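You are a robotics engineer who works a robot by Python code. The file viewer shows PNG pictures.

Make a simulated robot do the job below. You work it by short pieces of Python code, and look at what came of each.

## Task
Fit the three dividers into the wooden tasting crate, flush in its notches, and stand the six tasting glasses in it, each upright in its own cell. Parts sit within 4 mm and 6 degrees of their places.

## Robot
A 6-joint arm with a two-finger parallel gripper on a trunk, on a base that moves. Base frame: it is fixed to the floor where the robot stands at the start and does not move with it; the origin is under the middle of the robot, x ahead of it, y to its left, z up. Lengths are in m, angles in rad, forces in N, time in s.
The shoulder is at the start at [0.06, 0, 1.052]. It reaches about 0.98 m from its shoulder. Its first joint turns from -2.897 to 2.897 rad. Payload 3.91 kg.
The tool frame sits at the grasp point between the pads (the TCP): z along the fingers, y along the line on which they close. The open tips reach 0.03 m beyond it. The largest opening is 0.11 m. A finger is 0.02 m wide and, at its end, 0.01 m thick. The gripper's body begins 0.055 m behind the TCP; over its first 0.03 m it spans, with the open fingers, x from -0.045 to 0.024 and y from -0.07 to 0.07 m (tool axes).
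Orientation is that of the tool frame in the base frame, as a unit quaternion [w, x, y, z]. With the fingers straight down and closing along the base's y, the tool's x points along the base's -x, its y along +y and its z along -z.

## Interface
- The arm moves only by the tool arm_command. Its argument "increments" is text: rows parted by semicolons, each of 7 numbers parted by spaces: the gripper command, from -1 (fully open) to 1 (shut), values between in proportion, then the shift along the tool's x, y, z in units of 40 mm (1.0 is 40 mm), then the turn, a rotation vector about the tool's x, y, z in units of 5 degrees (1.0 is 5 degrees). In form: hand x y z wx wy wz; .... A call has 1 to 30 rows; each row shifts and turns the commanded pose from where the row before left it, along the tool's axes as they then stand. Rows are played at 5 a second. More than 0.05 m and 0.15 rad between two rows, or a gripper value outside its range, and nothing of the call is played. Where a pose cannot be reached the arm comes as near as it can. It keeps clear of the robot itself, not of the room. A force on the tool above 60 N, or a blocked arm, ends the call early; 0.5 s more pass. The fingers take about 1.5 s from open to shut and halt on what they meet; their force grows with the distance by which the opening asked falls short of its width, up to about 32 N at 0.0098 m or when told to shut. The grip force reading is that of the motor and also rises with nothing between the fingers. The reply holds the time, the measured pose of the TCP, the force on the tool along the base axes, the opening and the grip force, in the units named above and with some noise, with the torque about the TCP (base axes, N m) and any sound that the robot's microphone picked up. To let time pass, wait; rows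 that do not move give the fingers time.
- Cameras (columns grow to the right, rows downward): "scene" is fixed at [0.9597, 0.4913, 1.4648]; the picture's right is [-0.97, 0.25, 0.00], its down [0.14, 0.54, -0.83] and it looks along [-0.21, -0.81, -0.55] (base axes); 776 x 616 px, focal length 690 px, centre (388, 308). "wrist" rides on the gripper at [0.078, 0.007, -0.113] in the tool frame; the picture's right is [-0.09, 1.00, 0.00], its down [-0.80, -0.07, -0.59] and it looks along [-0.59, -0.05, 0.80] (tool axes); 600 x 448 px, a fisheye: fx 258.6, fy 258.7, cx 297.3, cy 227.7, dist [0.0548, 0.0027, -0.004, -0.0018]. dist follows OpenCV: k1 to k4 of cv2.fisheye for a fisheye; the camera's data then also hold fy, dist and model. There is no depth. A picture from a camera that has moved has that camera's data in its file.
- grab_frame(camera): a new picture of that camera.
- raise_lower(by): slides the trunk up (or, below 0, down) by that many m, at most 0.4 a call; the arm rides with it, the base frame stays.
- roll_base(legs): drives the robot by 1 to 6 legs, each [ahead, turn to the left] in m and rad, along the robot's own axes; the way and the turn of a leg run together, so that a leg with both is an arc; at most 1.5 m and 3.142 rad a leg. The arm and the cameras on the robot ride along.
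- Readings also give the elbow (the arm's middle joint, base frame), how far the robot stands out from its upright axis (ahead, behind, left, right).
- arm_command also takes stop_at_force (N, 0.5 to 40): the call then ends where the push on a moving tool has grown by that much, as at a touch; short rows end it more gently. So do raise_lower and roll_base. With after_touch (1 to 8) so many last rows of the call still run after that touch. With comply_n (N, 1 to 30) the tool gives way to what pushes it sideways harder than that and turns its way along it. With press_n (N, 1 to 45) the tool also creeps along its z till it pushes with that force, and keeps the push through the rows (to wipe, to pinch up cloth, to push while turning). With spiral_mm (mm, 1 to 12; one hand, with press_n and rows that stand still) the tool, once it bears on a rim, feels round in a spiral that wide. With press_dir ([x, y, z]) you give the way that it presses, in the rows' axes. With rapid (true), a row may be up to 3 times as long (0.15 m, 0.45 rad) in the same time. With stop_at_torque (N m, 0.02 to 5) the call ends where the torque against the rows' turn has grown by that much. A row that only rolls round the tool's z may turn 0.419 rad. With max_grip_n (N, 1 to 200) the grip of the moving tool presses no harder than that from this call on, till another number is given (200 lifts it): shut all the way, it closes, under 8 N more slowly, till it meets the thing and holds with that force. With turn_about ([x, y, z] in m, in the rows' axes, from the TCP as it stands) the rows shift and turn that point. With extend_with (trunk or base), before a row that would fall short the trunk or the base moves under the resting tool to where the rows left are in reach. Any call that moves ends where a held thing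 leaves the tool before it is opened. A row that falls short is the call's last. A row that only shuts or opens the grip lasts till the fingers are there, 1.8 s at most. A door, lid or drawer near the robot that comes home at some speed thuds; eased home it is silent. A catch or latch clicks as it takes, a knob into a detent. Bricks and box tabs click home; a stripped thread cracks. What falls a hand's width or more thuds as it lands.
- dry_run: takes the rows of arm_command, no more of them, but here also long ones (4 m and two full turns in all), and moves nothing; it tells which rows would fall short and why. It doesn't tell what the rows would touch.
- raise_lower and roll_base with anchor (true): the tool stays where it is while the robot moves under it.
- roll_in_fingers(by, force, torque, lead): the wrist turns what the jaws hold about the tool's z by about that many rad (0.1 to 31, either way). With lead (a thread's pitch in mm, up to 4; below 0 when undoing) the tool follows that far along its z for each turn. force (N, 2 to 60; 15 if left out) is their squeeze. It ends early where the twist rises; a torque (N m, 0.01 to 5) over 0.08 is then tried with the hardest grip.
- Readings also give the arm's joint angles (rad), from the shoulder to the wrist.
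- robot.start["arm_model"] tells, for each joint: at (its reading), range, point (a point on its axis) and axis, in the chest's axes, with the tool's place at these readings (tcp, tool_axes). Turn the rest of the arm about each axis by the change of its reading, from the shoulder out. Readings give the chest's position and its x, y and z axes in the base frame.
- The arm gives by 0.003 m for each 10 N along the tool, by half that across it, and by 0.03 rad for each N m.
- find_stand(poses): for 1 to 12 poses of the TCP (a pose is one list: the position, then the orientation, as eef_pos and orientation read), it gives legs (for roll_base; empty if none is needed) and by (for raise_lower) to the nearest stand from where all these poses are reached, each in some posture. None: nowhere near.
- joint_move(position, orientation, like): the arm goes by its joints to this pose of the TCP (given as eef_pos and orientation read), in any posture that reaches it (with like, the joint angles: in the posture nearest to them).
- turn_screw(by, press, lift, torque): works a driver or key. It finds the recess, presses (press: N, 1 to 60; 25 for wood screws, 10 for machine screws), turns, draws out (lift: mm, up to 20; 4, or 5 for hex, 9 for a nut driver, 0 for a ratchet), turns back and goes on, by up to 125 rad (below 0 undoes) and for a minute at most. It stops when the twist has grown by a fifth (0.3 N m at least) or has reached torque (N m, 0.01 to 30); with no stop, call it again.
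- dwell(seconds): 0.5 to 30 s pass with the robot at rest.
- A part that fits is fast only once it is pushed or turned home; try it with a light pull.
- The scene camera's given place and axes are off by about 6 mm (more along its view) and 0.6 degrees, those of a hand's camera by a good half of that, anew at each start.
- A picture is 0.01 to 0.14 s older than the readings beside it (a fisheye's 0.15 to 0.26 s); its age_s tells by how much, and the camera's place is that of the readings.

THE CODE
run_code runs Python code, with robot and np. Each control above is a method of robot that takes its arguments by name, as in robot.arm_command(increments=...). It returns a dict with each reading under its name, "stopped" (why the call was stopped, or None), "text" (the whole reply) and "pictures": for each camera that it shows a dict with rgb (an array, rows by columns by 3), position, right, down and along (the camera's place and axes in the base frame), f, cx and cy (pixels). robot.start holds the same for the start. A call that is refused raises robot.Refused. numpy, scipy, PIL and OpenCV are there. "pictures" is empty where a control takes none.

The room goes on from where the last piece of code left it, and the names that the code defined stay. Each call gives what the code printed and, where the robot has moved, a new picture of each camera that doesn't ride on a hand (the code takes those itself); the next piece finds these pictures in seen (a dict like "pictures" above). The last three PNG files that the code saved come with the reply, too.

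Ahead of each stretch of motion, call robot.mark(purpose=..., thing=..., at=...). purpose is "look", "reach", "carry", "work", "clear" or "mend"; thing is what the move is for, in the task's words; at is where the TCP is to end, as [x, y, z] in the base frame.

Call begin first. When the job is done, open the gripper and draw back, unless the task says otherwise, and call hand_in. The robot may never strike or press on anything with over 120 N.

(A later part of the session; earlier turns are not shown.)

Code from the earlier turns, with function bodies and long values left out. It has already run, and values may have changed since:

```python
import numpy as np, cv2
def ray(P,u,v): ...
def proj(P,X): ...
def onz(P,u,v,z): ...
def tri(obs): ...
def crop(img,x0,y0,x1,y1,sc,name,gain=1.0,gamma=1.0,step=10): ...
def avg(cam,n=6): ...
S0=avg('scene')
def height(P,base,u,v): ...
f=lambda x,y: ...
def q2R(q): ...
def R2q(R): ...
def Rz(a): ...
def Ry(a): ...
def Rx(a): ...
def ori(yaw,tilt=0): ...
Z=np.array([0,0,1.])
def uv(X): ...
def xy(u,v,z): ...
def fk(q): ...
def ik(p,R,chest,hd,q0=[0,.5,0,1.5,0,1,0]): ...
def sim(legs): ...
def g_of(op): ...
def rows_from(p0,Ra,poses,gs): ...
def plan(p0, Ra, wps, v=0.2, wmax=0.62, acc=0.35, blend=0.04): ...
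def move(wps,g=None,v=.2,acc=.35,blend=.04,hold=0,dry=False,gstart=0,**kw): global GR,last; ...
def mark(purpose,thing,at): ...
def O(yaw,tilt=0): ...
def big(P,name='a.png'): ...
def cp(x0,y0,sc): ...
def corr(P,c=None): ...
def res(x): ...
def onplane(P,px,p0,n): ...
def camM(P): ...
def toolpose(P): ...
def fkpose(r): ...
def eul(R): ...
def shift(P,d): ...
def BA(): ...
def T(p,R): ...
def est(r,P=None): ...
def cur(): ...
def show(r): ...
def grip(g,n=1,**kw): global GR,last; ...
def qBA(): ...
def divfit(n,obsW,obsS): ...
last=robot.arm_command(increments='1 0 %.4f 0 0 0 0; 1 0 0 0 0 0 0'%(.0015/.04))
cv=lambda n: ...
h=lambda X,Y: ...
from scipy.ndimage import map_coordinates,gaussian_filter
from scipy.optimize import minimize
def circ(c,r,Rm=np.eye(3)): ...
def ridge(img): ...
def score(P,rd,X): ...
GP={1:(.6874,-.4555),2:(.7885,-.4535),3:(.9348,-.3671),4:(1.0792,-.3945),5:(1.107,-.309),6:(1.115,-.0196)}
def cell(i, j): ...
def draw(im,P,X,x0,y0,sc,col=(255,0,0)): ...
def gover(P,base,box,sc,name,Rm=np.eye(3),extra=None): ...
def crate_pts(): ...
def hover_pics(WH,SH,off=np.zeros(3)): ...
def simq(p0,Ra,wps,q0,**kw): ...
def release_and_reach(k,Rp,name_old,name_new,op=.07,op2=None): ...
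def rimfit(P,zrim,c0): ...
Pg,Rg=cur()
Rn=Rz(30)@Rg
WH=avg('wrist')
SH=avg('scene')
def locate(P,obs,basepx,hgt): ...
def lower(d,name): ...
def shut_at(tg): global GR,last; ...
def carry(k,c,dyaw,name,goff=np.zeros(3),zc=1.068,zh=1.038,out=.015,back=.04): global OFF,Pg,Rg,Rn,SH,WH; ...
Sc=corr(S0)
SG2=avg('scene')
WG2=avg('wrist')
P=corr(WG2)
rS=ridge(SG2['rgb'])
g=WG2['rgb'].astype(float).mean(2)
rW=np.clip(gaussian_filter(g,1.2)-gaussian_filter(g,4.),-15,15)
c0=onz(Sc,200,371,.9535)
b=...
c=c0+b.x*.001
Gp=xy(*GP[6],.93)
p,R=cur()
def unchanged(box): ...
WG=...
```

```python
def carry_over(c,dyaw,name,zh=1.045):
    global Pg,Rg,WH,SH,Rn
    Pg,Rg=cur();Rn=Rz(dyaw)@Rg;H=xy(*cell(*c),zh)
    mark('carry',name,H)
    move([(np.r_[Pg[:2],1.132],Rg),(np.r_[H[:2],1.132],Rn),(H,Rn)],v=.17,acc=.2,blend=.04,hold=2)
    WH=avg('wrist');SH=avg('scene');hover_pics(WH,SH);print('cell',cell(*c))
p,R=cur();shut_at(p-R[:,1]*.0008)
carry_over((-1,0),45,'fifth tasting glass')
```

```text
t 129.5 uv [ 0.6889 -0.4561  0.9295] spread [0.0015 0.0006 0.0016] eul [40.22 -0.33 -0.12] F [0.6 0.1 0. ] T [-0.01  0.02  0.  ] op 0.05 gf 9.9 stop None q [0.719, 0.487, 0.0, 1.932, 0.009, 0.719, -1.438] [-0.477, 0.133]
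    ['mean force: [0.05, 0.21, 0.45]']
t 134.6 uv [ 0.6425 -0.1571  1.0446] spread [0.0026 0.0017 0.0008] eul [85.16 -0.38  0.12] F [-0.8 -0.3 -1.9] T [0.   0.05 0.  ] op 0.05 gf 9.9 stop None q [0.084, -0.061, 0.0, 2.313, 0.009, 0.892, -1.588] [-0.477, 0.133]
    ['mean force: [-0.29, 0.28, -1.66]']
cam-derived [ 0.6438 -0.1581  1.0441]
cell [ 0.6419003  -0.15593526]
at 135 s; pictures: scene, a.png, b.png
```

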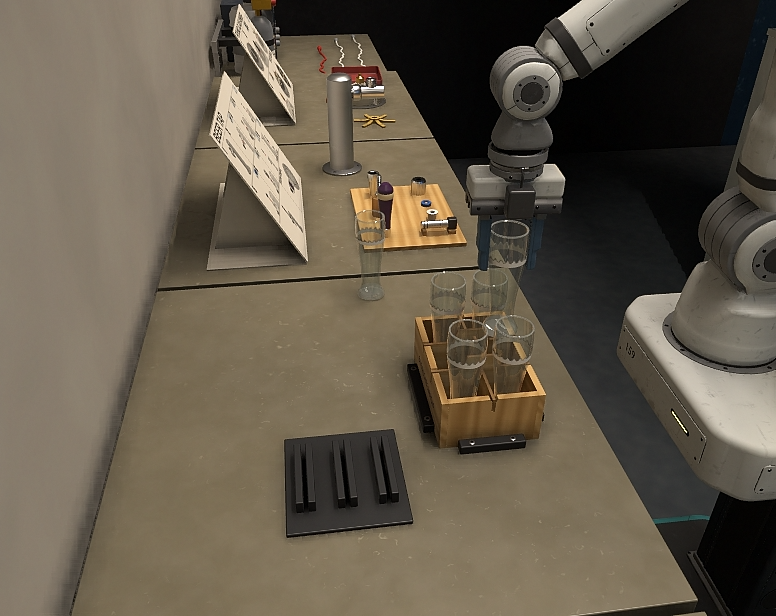

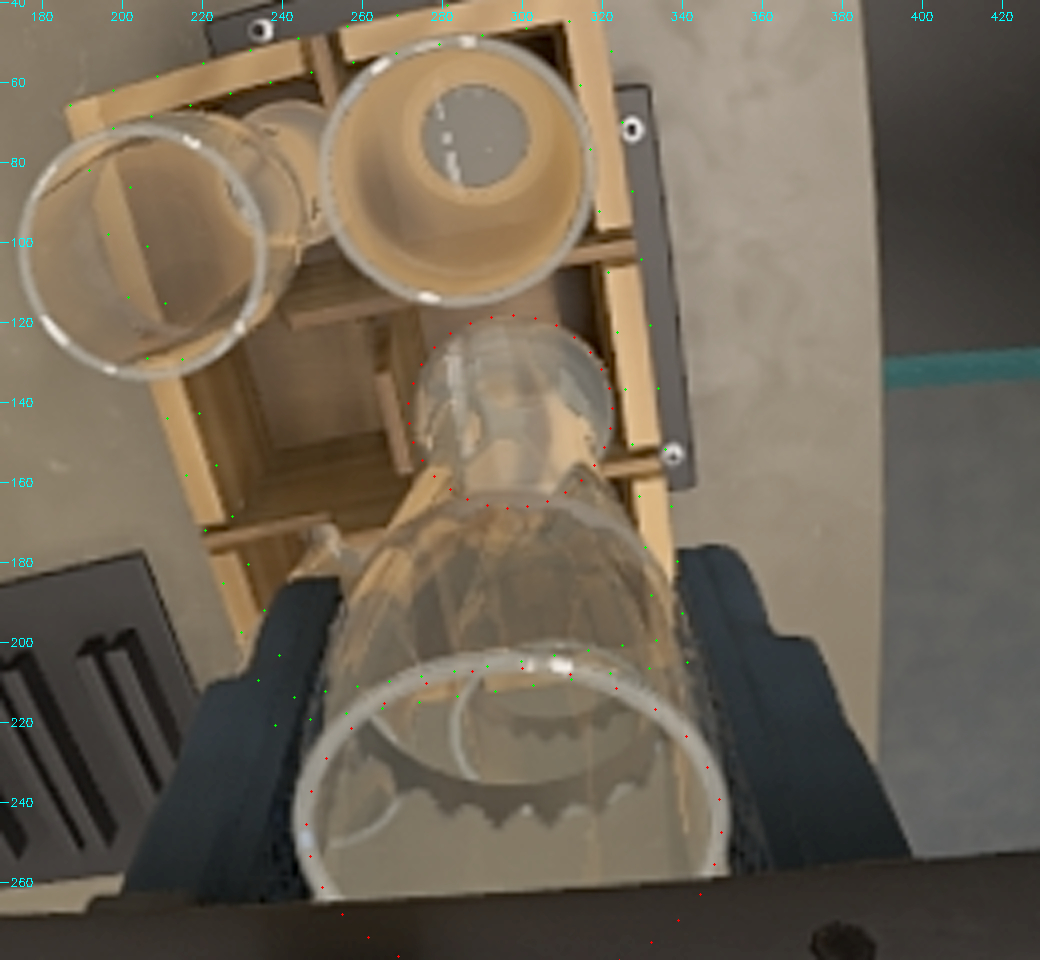

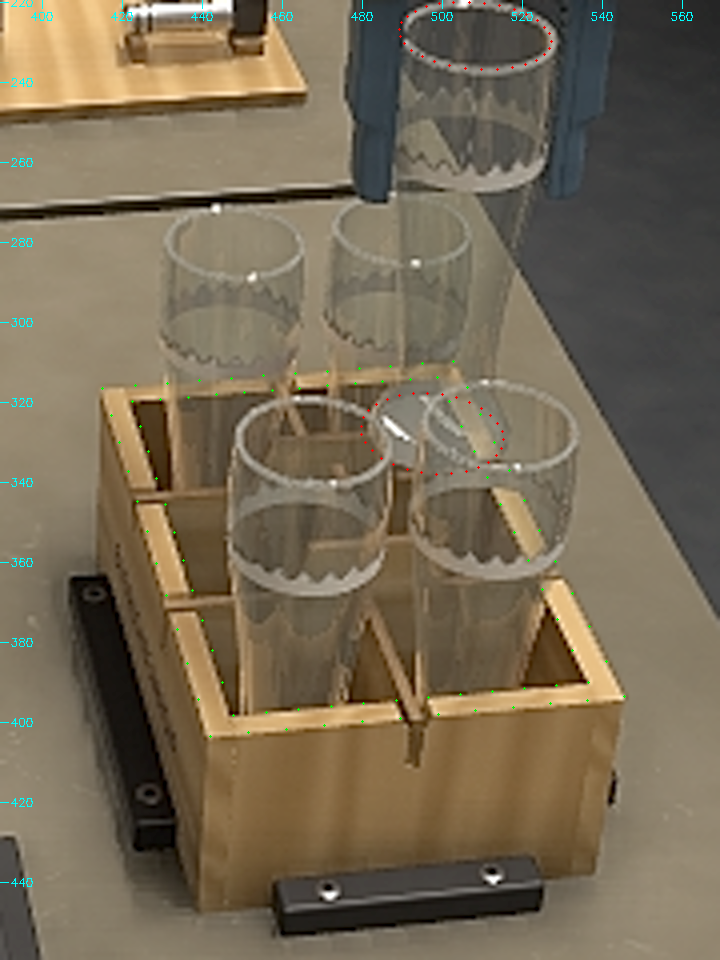

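```python
if lower(xy(-.0003,.0019,0),'fifth tasting glass') and unchanged((352,205,390,302)):
    WG,SG=release_and_reach(2,O(45),'fifth tasting glass','sixth tasting glass',op=.068,op2=.078)
    rS=ridge(SG['rgb'])
    for c in [(-1,-1),(-1,0),(-1,1),(1,-1),(1,1)]:
        c0=xy(*cell(*c),.9612)
        b=min((minimize(lambda x:-score(Sc,rS,circ(c0+np.r_[x,0]*.001,.0238)),np.random.randn(2)*1.5,method='Nelder-Mead') for _ in range(6)),key=lambda r:r.fun)
        print(c,uv(np.r_[b.x,0]).round(1),round(b.fun,1))
```

```text
t 139.8 uv [ 0.642  -0.1551  0.9376] spread [0.0012 0.0009 0.0009] eul [ 8.516e+01 -3.900e-01 -1.000e-02] F [-0.2  0.8 -1.3] T [ 0.01 -0.01  0.02] op 0.0499 gf 9.6 stop stopped in row 12: the force on the tool changed by as much as was asked; the commanded pose now lies on the row's line, as far along as the tool got q [0.08, 0.159, 0.0, 2.442, 0.014, 0.541, -1.59] [-0.477, 0.133]
    ["stopped in row 12: the force on the tool changed by as much as was asked; the commanded pose now lies on the row's line, as far along as the tool got"]
landing error 0.0008
diff 0.35 10.9
t 140.4 uv [ 0.6421 -0.1552  0.9372] spread [0.0013 0.0008 0.0005] eul [ 8.515e+01 -3.900e-01  3.000e-02] F [ 0.2 -1.  -0.6] T [-0.01 -0.03  0.  ] op 0.0679 gf 0.0 stop None q [0.08, 0.161, 0.0, 2.442, 0.014, 0.541, -1.59] [-0.477, 0.133]
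    ['mean force: [0.11, -0.17, -0.38]']
t 144.3 uv [ 0.788  -0.4518  0.9327] spread [0.0008 0.0027 0.0025] eul [45.04 -0.05 -0.11] F [-0.8 -0.4 -0.2] T [ 0.02  0.03 -0.01] op 0.0785 gf 0.1 stop None q [0.595, 0.63, 0.0, 1.66, 0.002, 0.848, -1.395] [-0.477, 0.133]
cam-derived [ 0.7876 -0.4533  0.9315] (0.7885, -0.4535)
(-1, -1) [ 0.  -0.6  0. ] -7.2
(-1, 0) [-1.   1.2  0. ] -7.6
(-1, 1) [ 1.4 -0.1  0. ] -7.7
(1, -1) [-0.8  0.6  0. ] -7.4
(1, 1) [0.4 0.3 0. ] -7.9
at 144 s; pictures: scene, a.png, b.png
```

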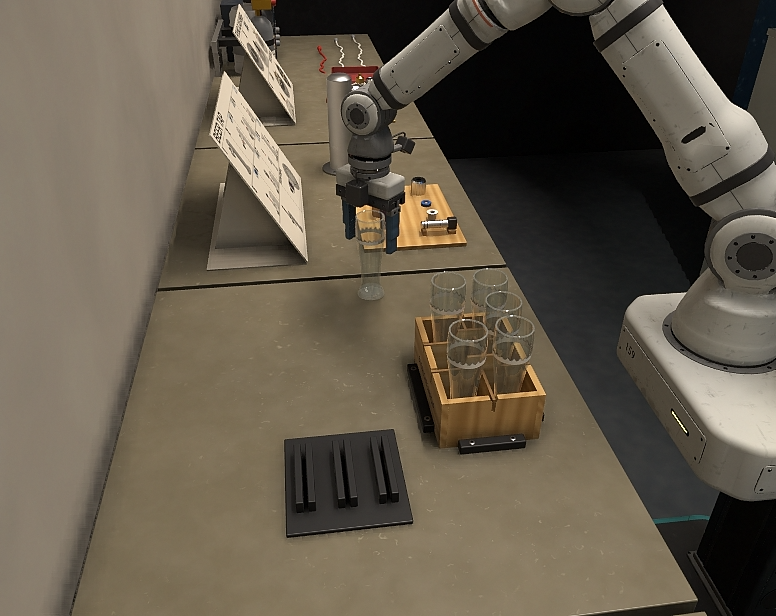

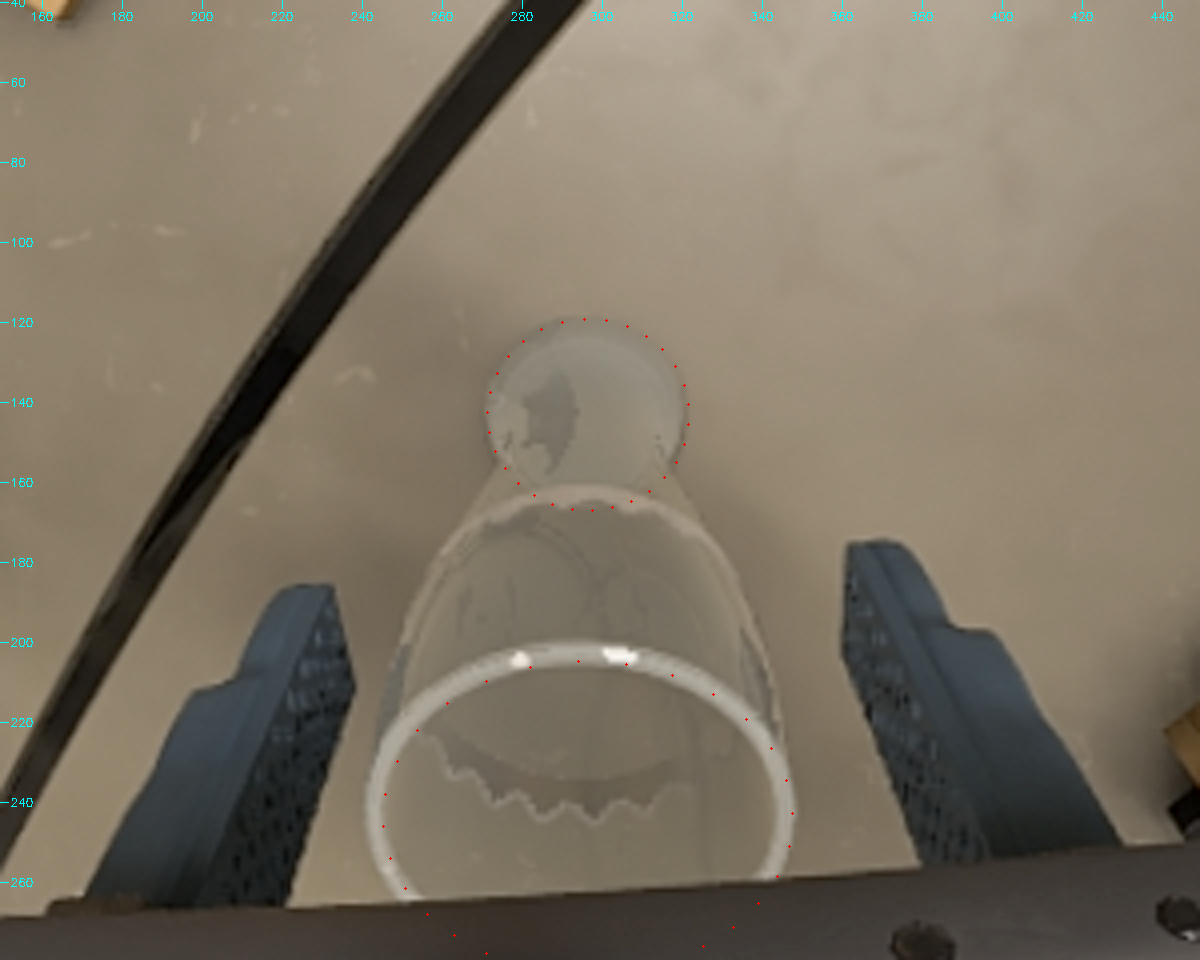

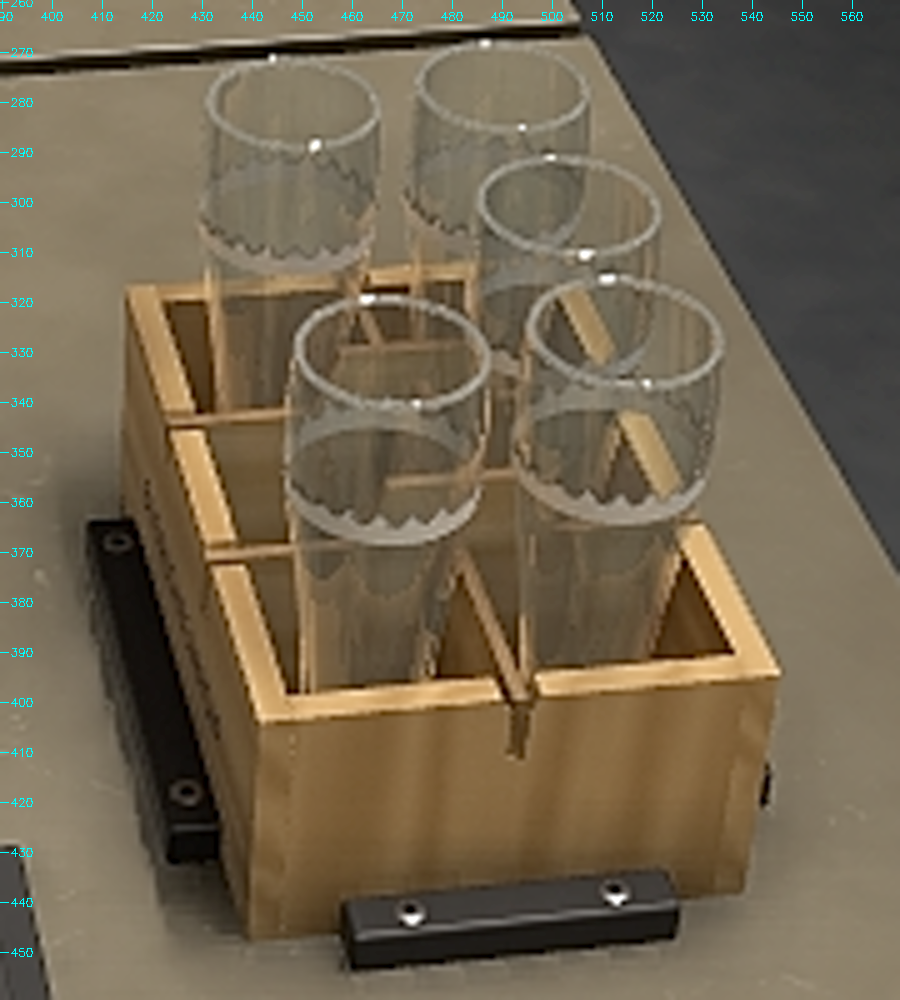

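```python
p,R=cur();shut_at(p-R[:,1]*.0018)
carry_over((1,0),0,'sixth tasting glass')
```

```text
t 145.8 uv [ 0.79   -0.4543  0.9313] spread [0.0005 0.0004 0.0014] eul [ 4.508e+01  4.000e-02 -8.000e-02] F [ 0.2 -0.1  0.5] T [-0.01 -0.01  0.04] op 0.0568 gf 0.0 stop None q [0.597, 0.637, 0.0, 1.649, 0.0, 0.853, -1.396] [-0.477, 0.133]
    ['mean force: [-0.15, -0.1, 0.21]']
t 147.1 uv [ 0.7899 -0.4538  0.932 ] spread [0.001  0.0016 0.0015] eul [ 4.508e+01  4.000e-02 -9.000e-02] F [0.1 0.1 1.1] T [ 0.   -0.01  0.  ] op 0.0513 gf 9.5 stop None q [0.597, 0.635, 0.0, 1.651, 0.0, 0.853, -1.396] [-0.477, 0.133]
    ['mean force: [-0.22, 0.3, 0.91]']
t 152.0 uv [ 0.7044 -0.1572  1.045 ] spread [0.0004 0.002  0.0021] eul [45.03  0.11 -0.12] F [ 0.5 -0.1 -0.8] T [-0.    0.01  0.02] op 0.0515 gf 9.9 stop None q [0.065, 0.082, 0.0, 2.15, -0.002, 0.909, -0.862] [-0.477, 0.133]
    ['mean force: [0.18, 0.72, -1.41]']
cam-derived [ 0.7046 -0.1584  1.0439]
cell [ 0.7038997  -0.15566474]
at 152 s; pictures: scene, a.png, b.png
```

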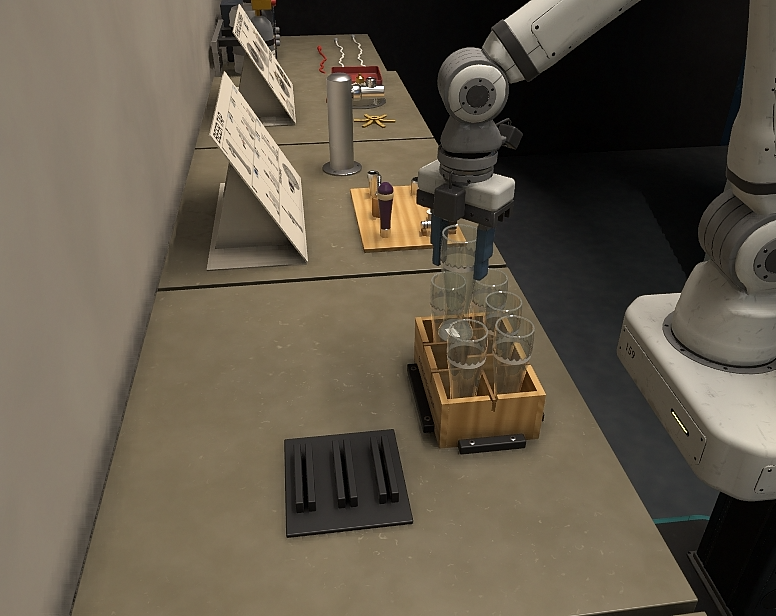

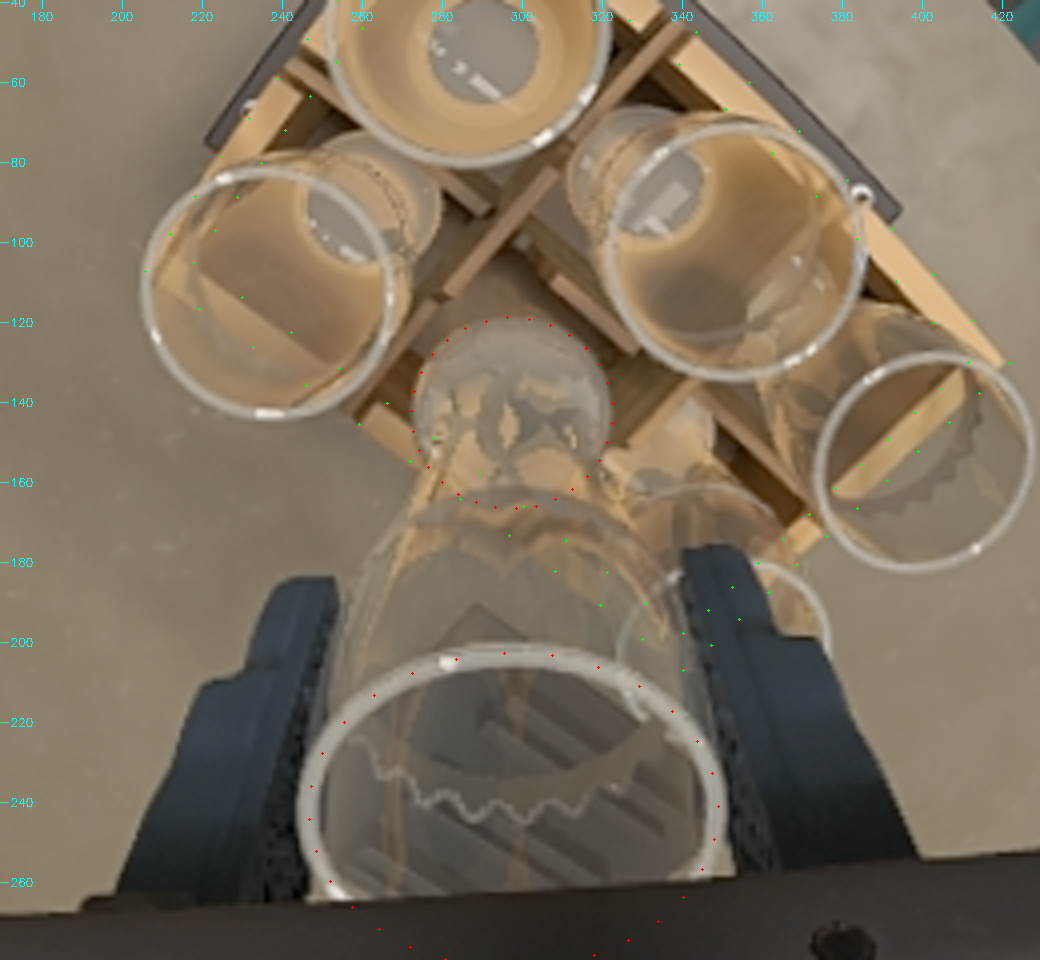

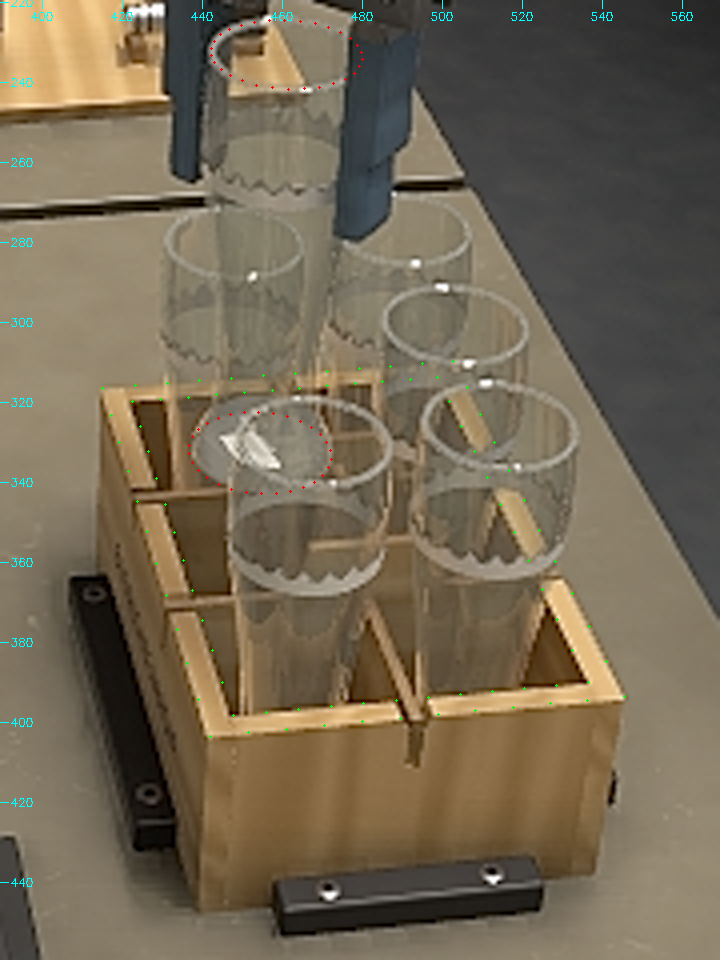

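```python
if lower(xy(-.0002,.0015,0),'sixth tasting glass'):
    p,R=cur();tg=np.r_[p[:2],1.11]
    mark('clear','sixth tasting glass',tg)
    grip(g_of(.065))
    assert last['opening']>.062
    move([(tg,R)],v=.1,acc=.25,g=-1.,gstart=6,hold=2)
    WF=avg('wrist');SF=avg('scene');rS=ridge(SF['rgb'])
    for c in [(-1,-1),(-1,0),(-1,1),(1,-1),(1,0),(1,1)]:
        c0=xy(*cell(*c),.9612)
        b=min((minimize(lambda x:-score(Sc,rS,circ(c0+np.r_[x,0]*.001,.0238)),np.random.randn(2)*1.5,method='Nelder-Mead') for _ in range(6)),key=lambda r:r.fun)
        print(c,uv(np.r_[b.x,0]).round(1),round(b.fun,1))
    crop(WF['rgb'],190,0,410,190,5,'a.png',gamma=.8,step=20)
    crop(SF['rgb'],395,255,565,460,6,'b.png',gamma=.8)
```

```text
t 157.1 uv [ 0.7044 -0.1559  0.9399] spread [0.0018 0.0017 0.0017] eul [ 4.505e+01  3.000e-02 -1.400e-01] F [ 0.5 -0.1 -1.3] T [ 0.04 -0.01  0.01] op 0.0515 gf 9.7 stop stopped in row 12: the force on the tool changed by as much as was asked; the commanded pose now lies on the row's line, as far along as the tool got q [0.061, 0.269, 0.0, 2.264, -0.002, 0.607, -0.859] [-0.477, 0.133]
    ["stopped in row 12: the force on the tool changed by as much as was asked; the commanded pose now lies on the row's line, as far along as the tool got"]
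landing error 0.0007
t 157.9 uv [ 0.7046 -0.1558  0.9395] spread [0.0018 0.0018 0.0012] eul [ 4.505e+01  7.000e-02 -3.000e-02] F [ 0.3 -0.6 -0.2] T [ 0.03 -0.03 -0.01] op 0.0653 gf 0.0 stop None q [0.061, 0.271, 0.0, 2.264, -0.002, 0.607, -0.857] [-0.477, 0.133]
    ['mean force: [0.15, 0.22, -0.09]']
t 160.6 uv [ 0.7031 -0.1551  1.1098] spread [0.0006 0.0021 0.0024] eul [ 4.51e+01  2.00e-02 -1.60e-01] F [ 0.8 -1.1  0.4] T [-0.04  0.03  0.  ] op 0.1095 gf 0.2 stop None q [0.059, 0.0, 0.0, 2.047, -0.002, 1.091, -0.859] [-0.477, 0.133]
    ['mean force: [0.16, 0.15, 0.25]']
(-1, -1) [-0.  -0.7  0. ] -6.9
(-1, 0) [-1.   1.3  0. ] -7.5
(-1, 1) [ 1.4 -0.1  0. ] -7.6
(1, -1) [-0.9  0.4  0. ] -7.1
(1, 0) [-0.2  0.8  0. ] -7.5
(1, 1) [0.4 0.4 0. ] -7.9
at 161 s; pictures: scene, a.png, b.png
```

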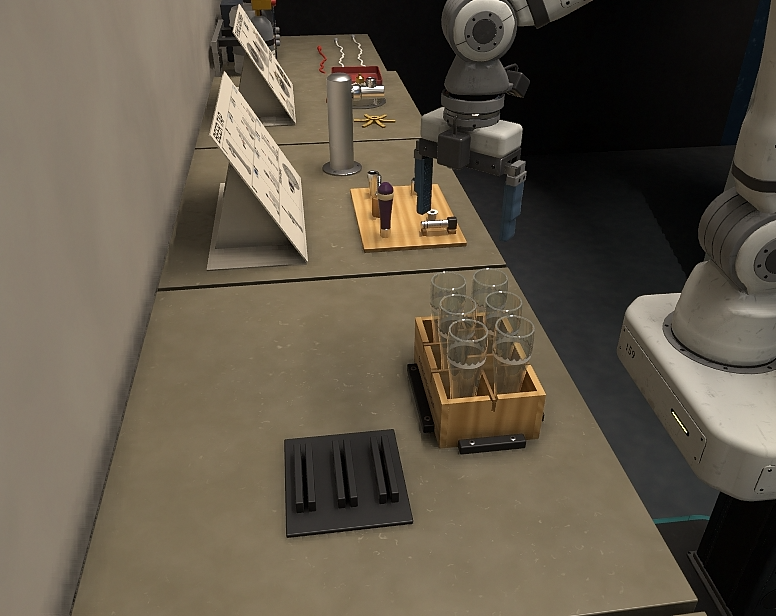

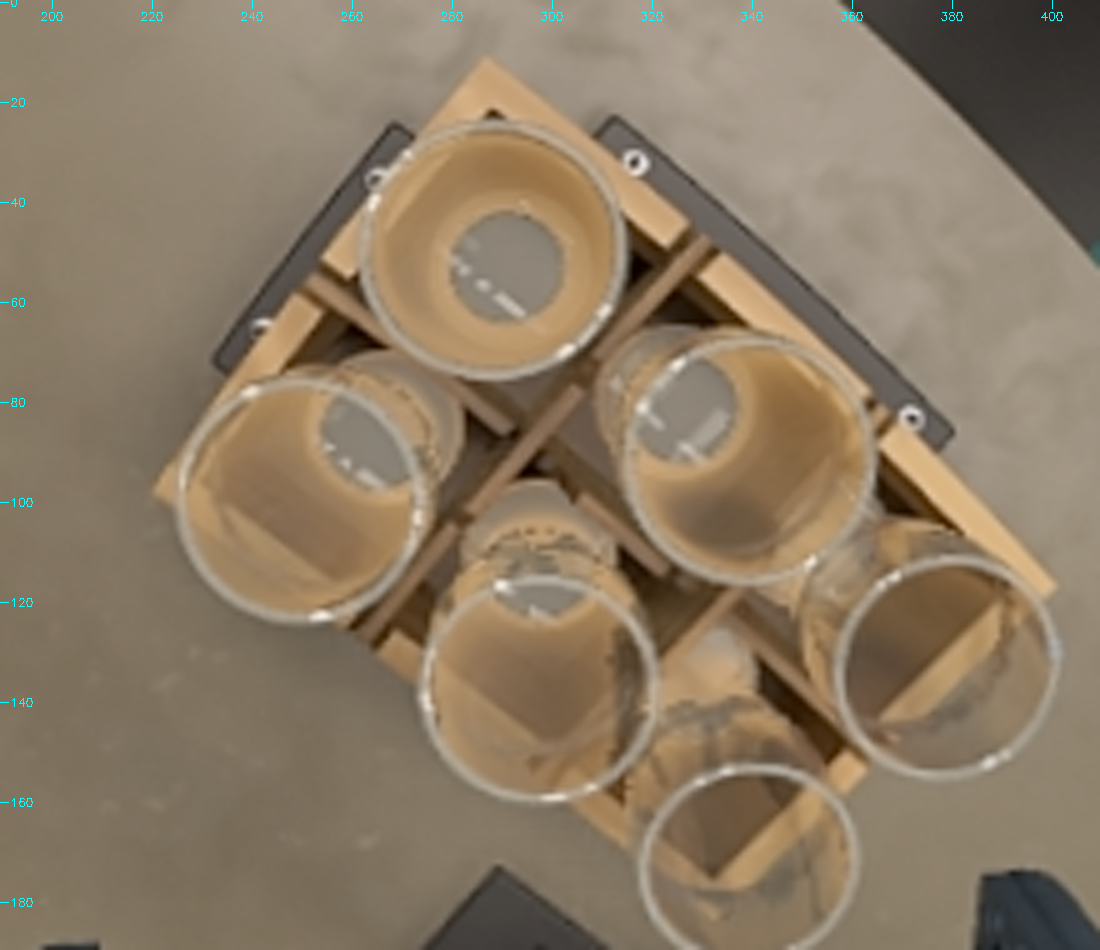

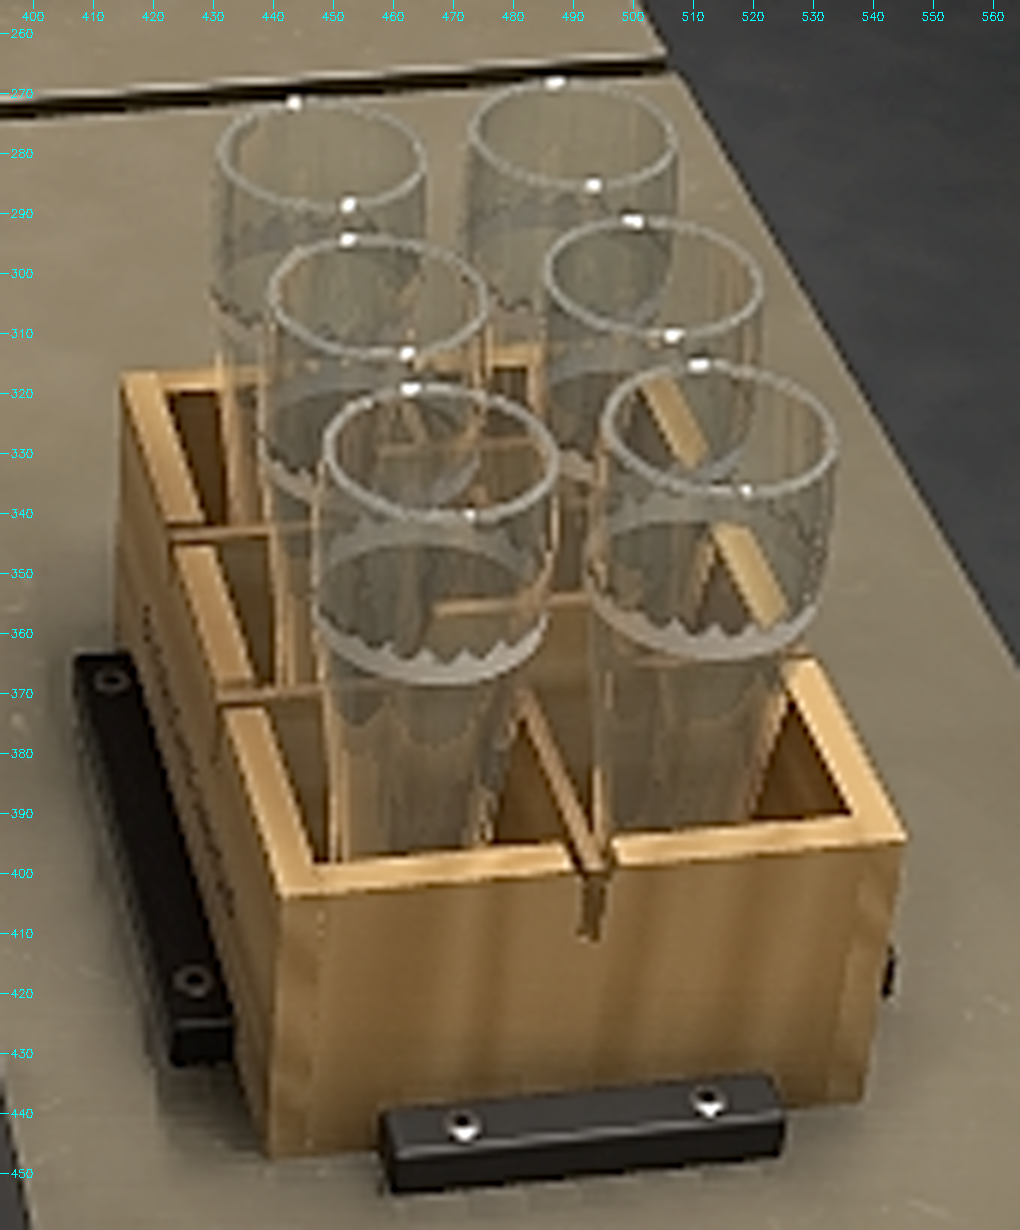

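Request:
hand_in()

```text
Handed in.
```

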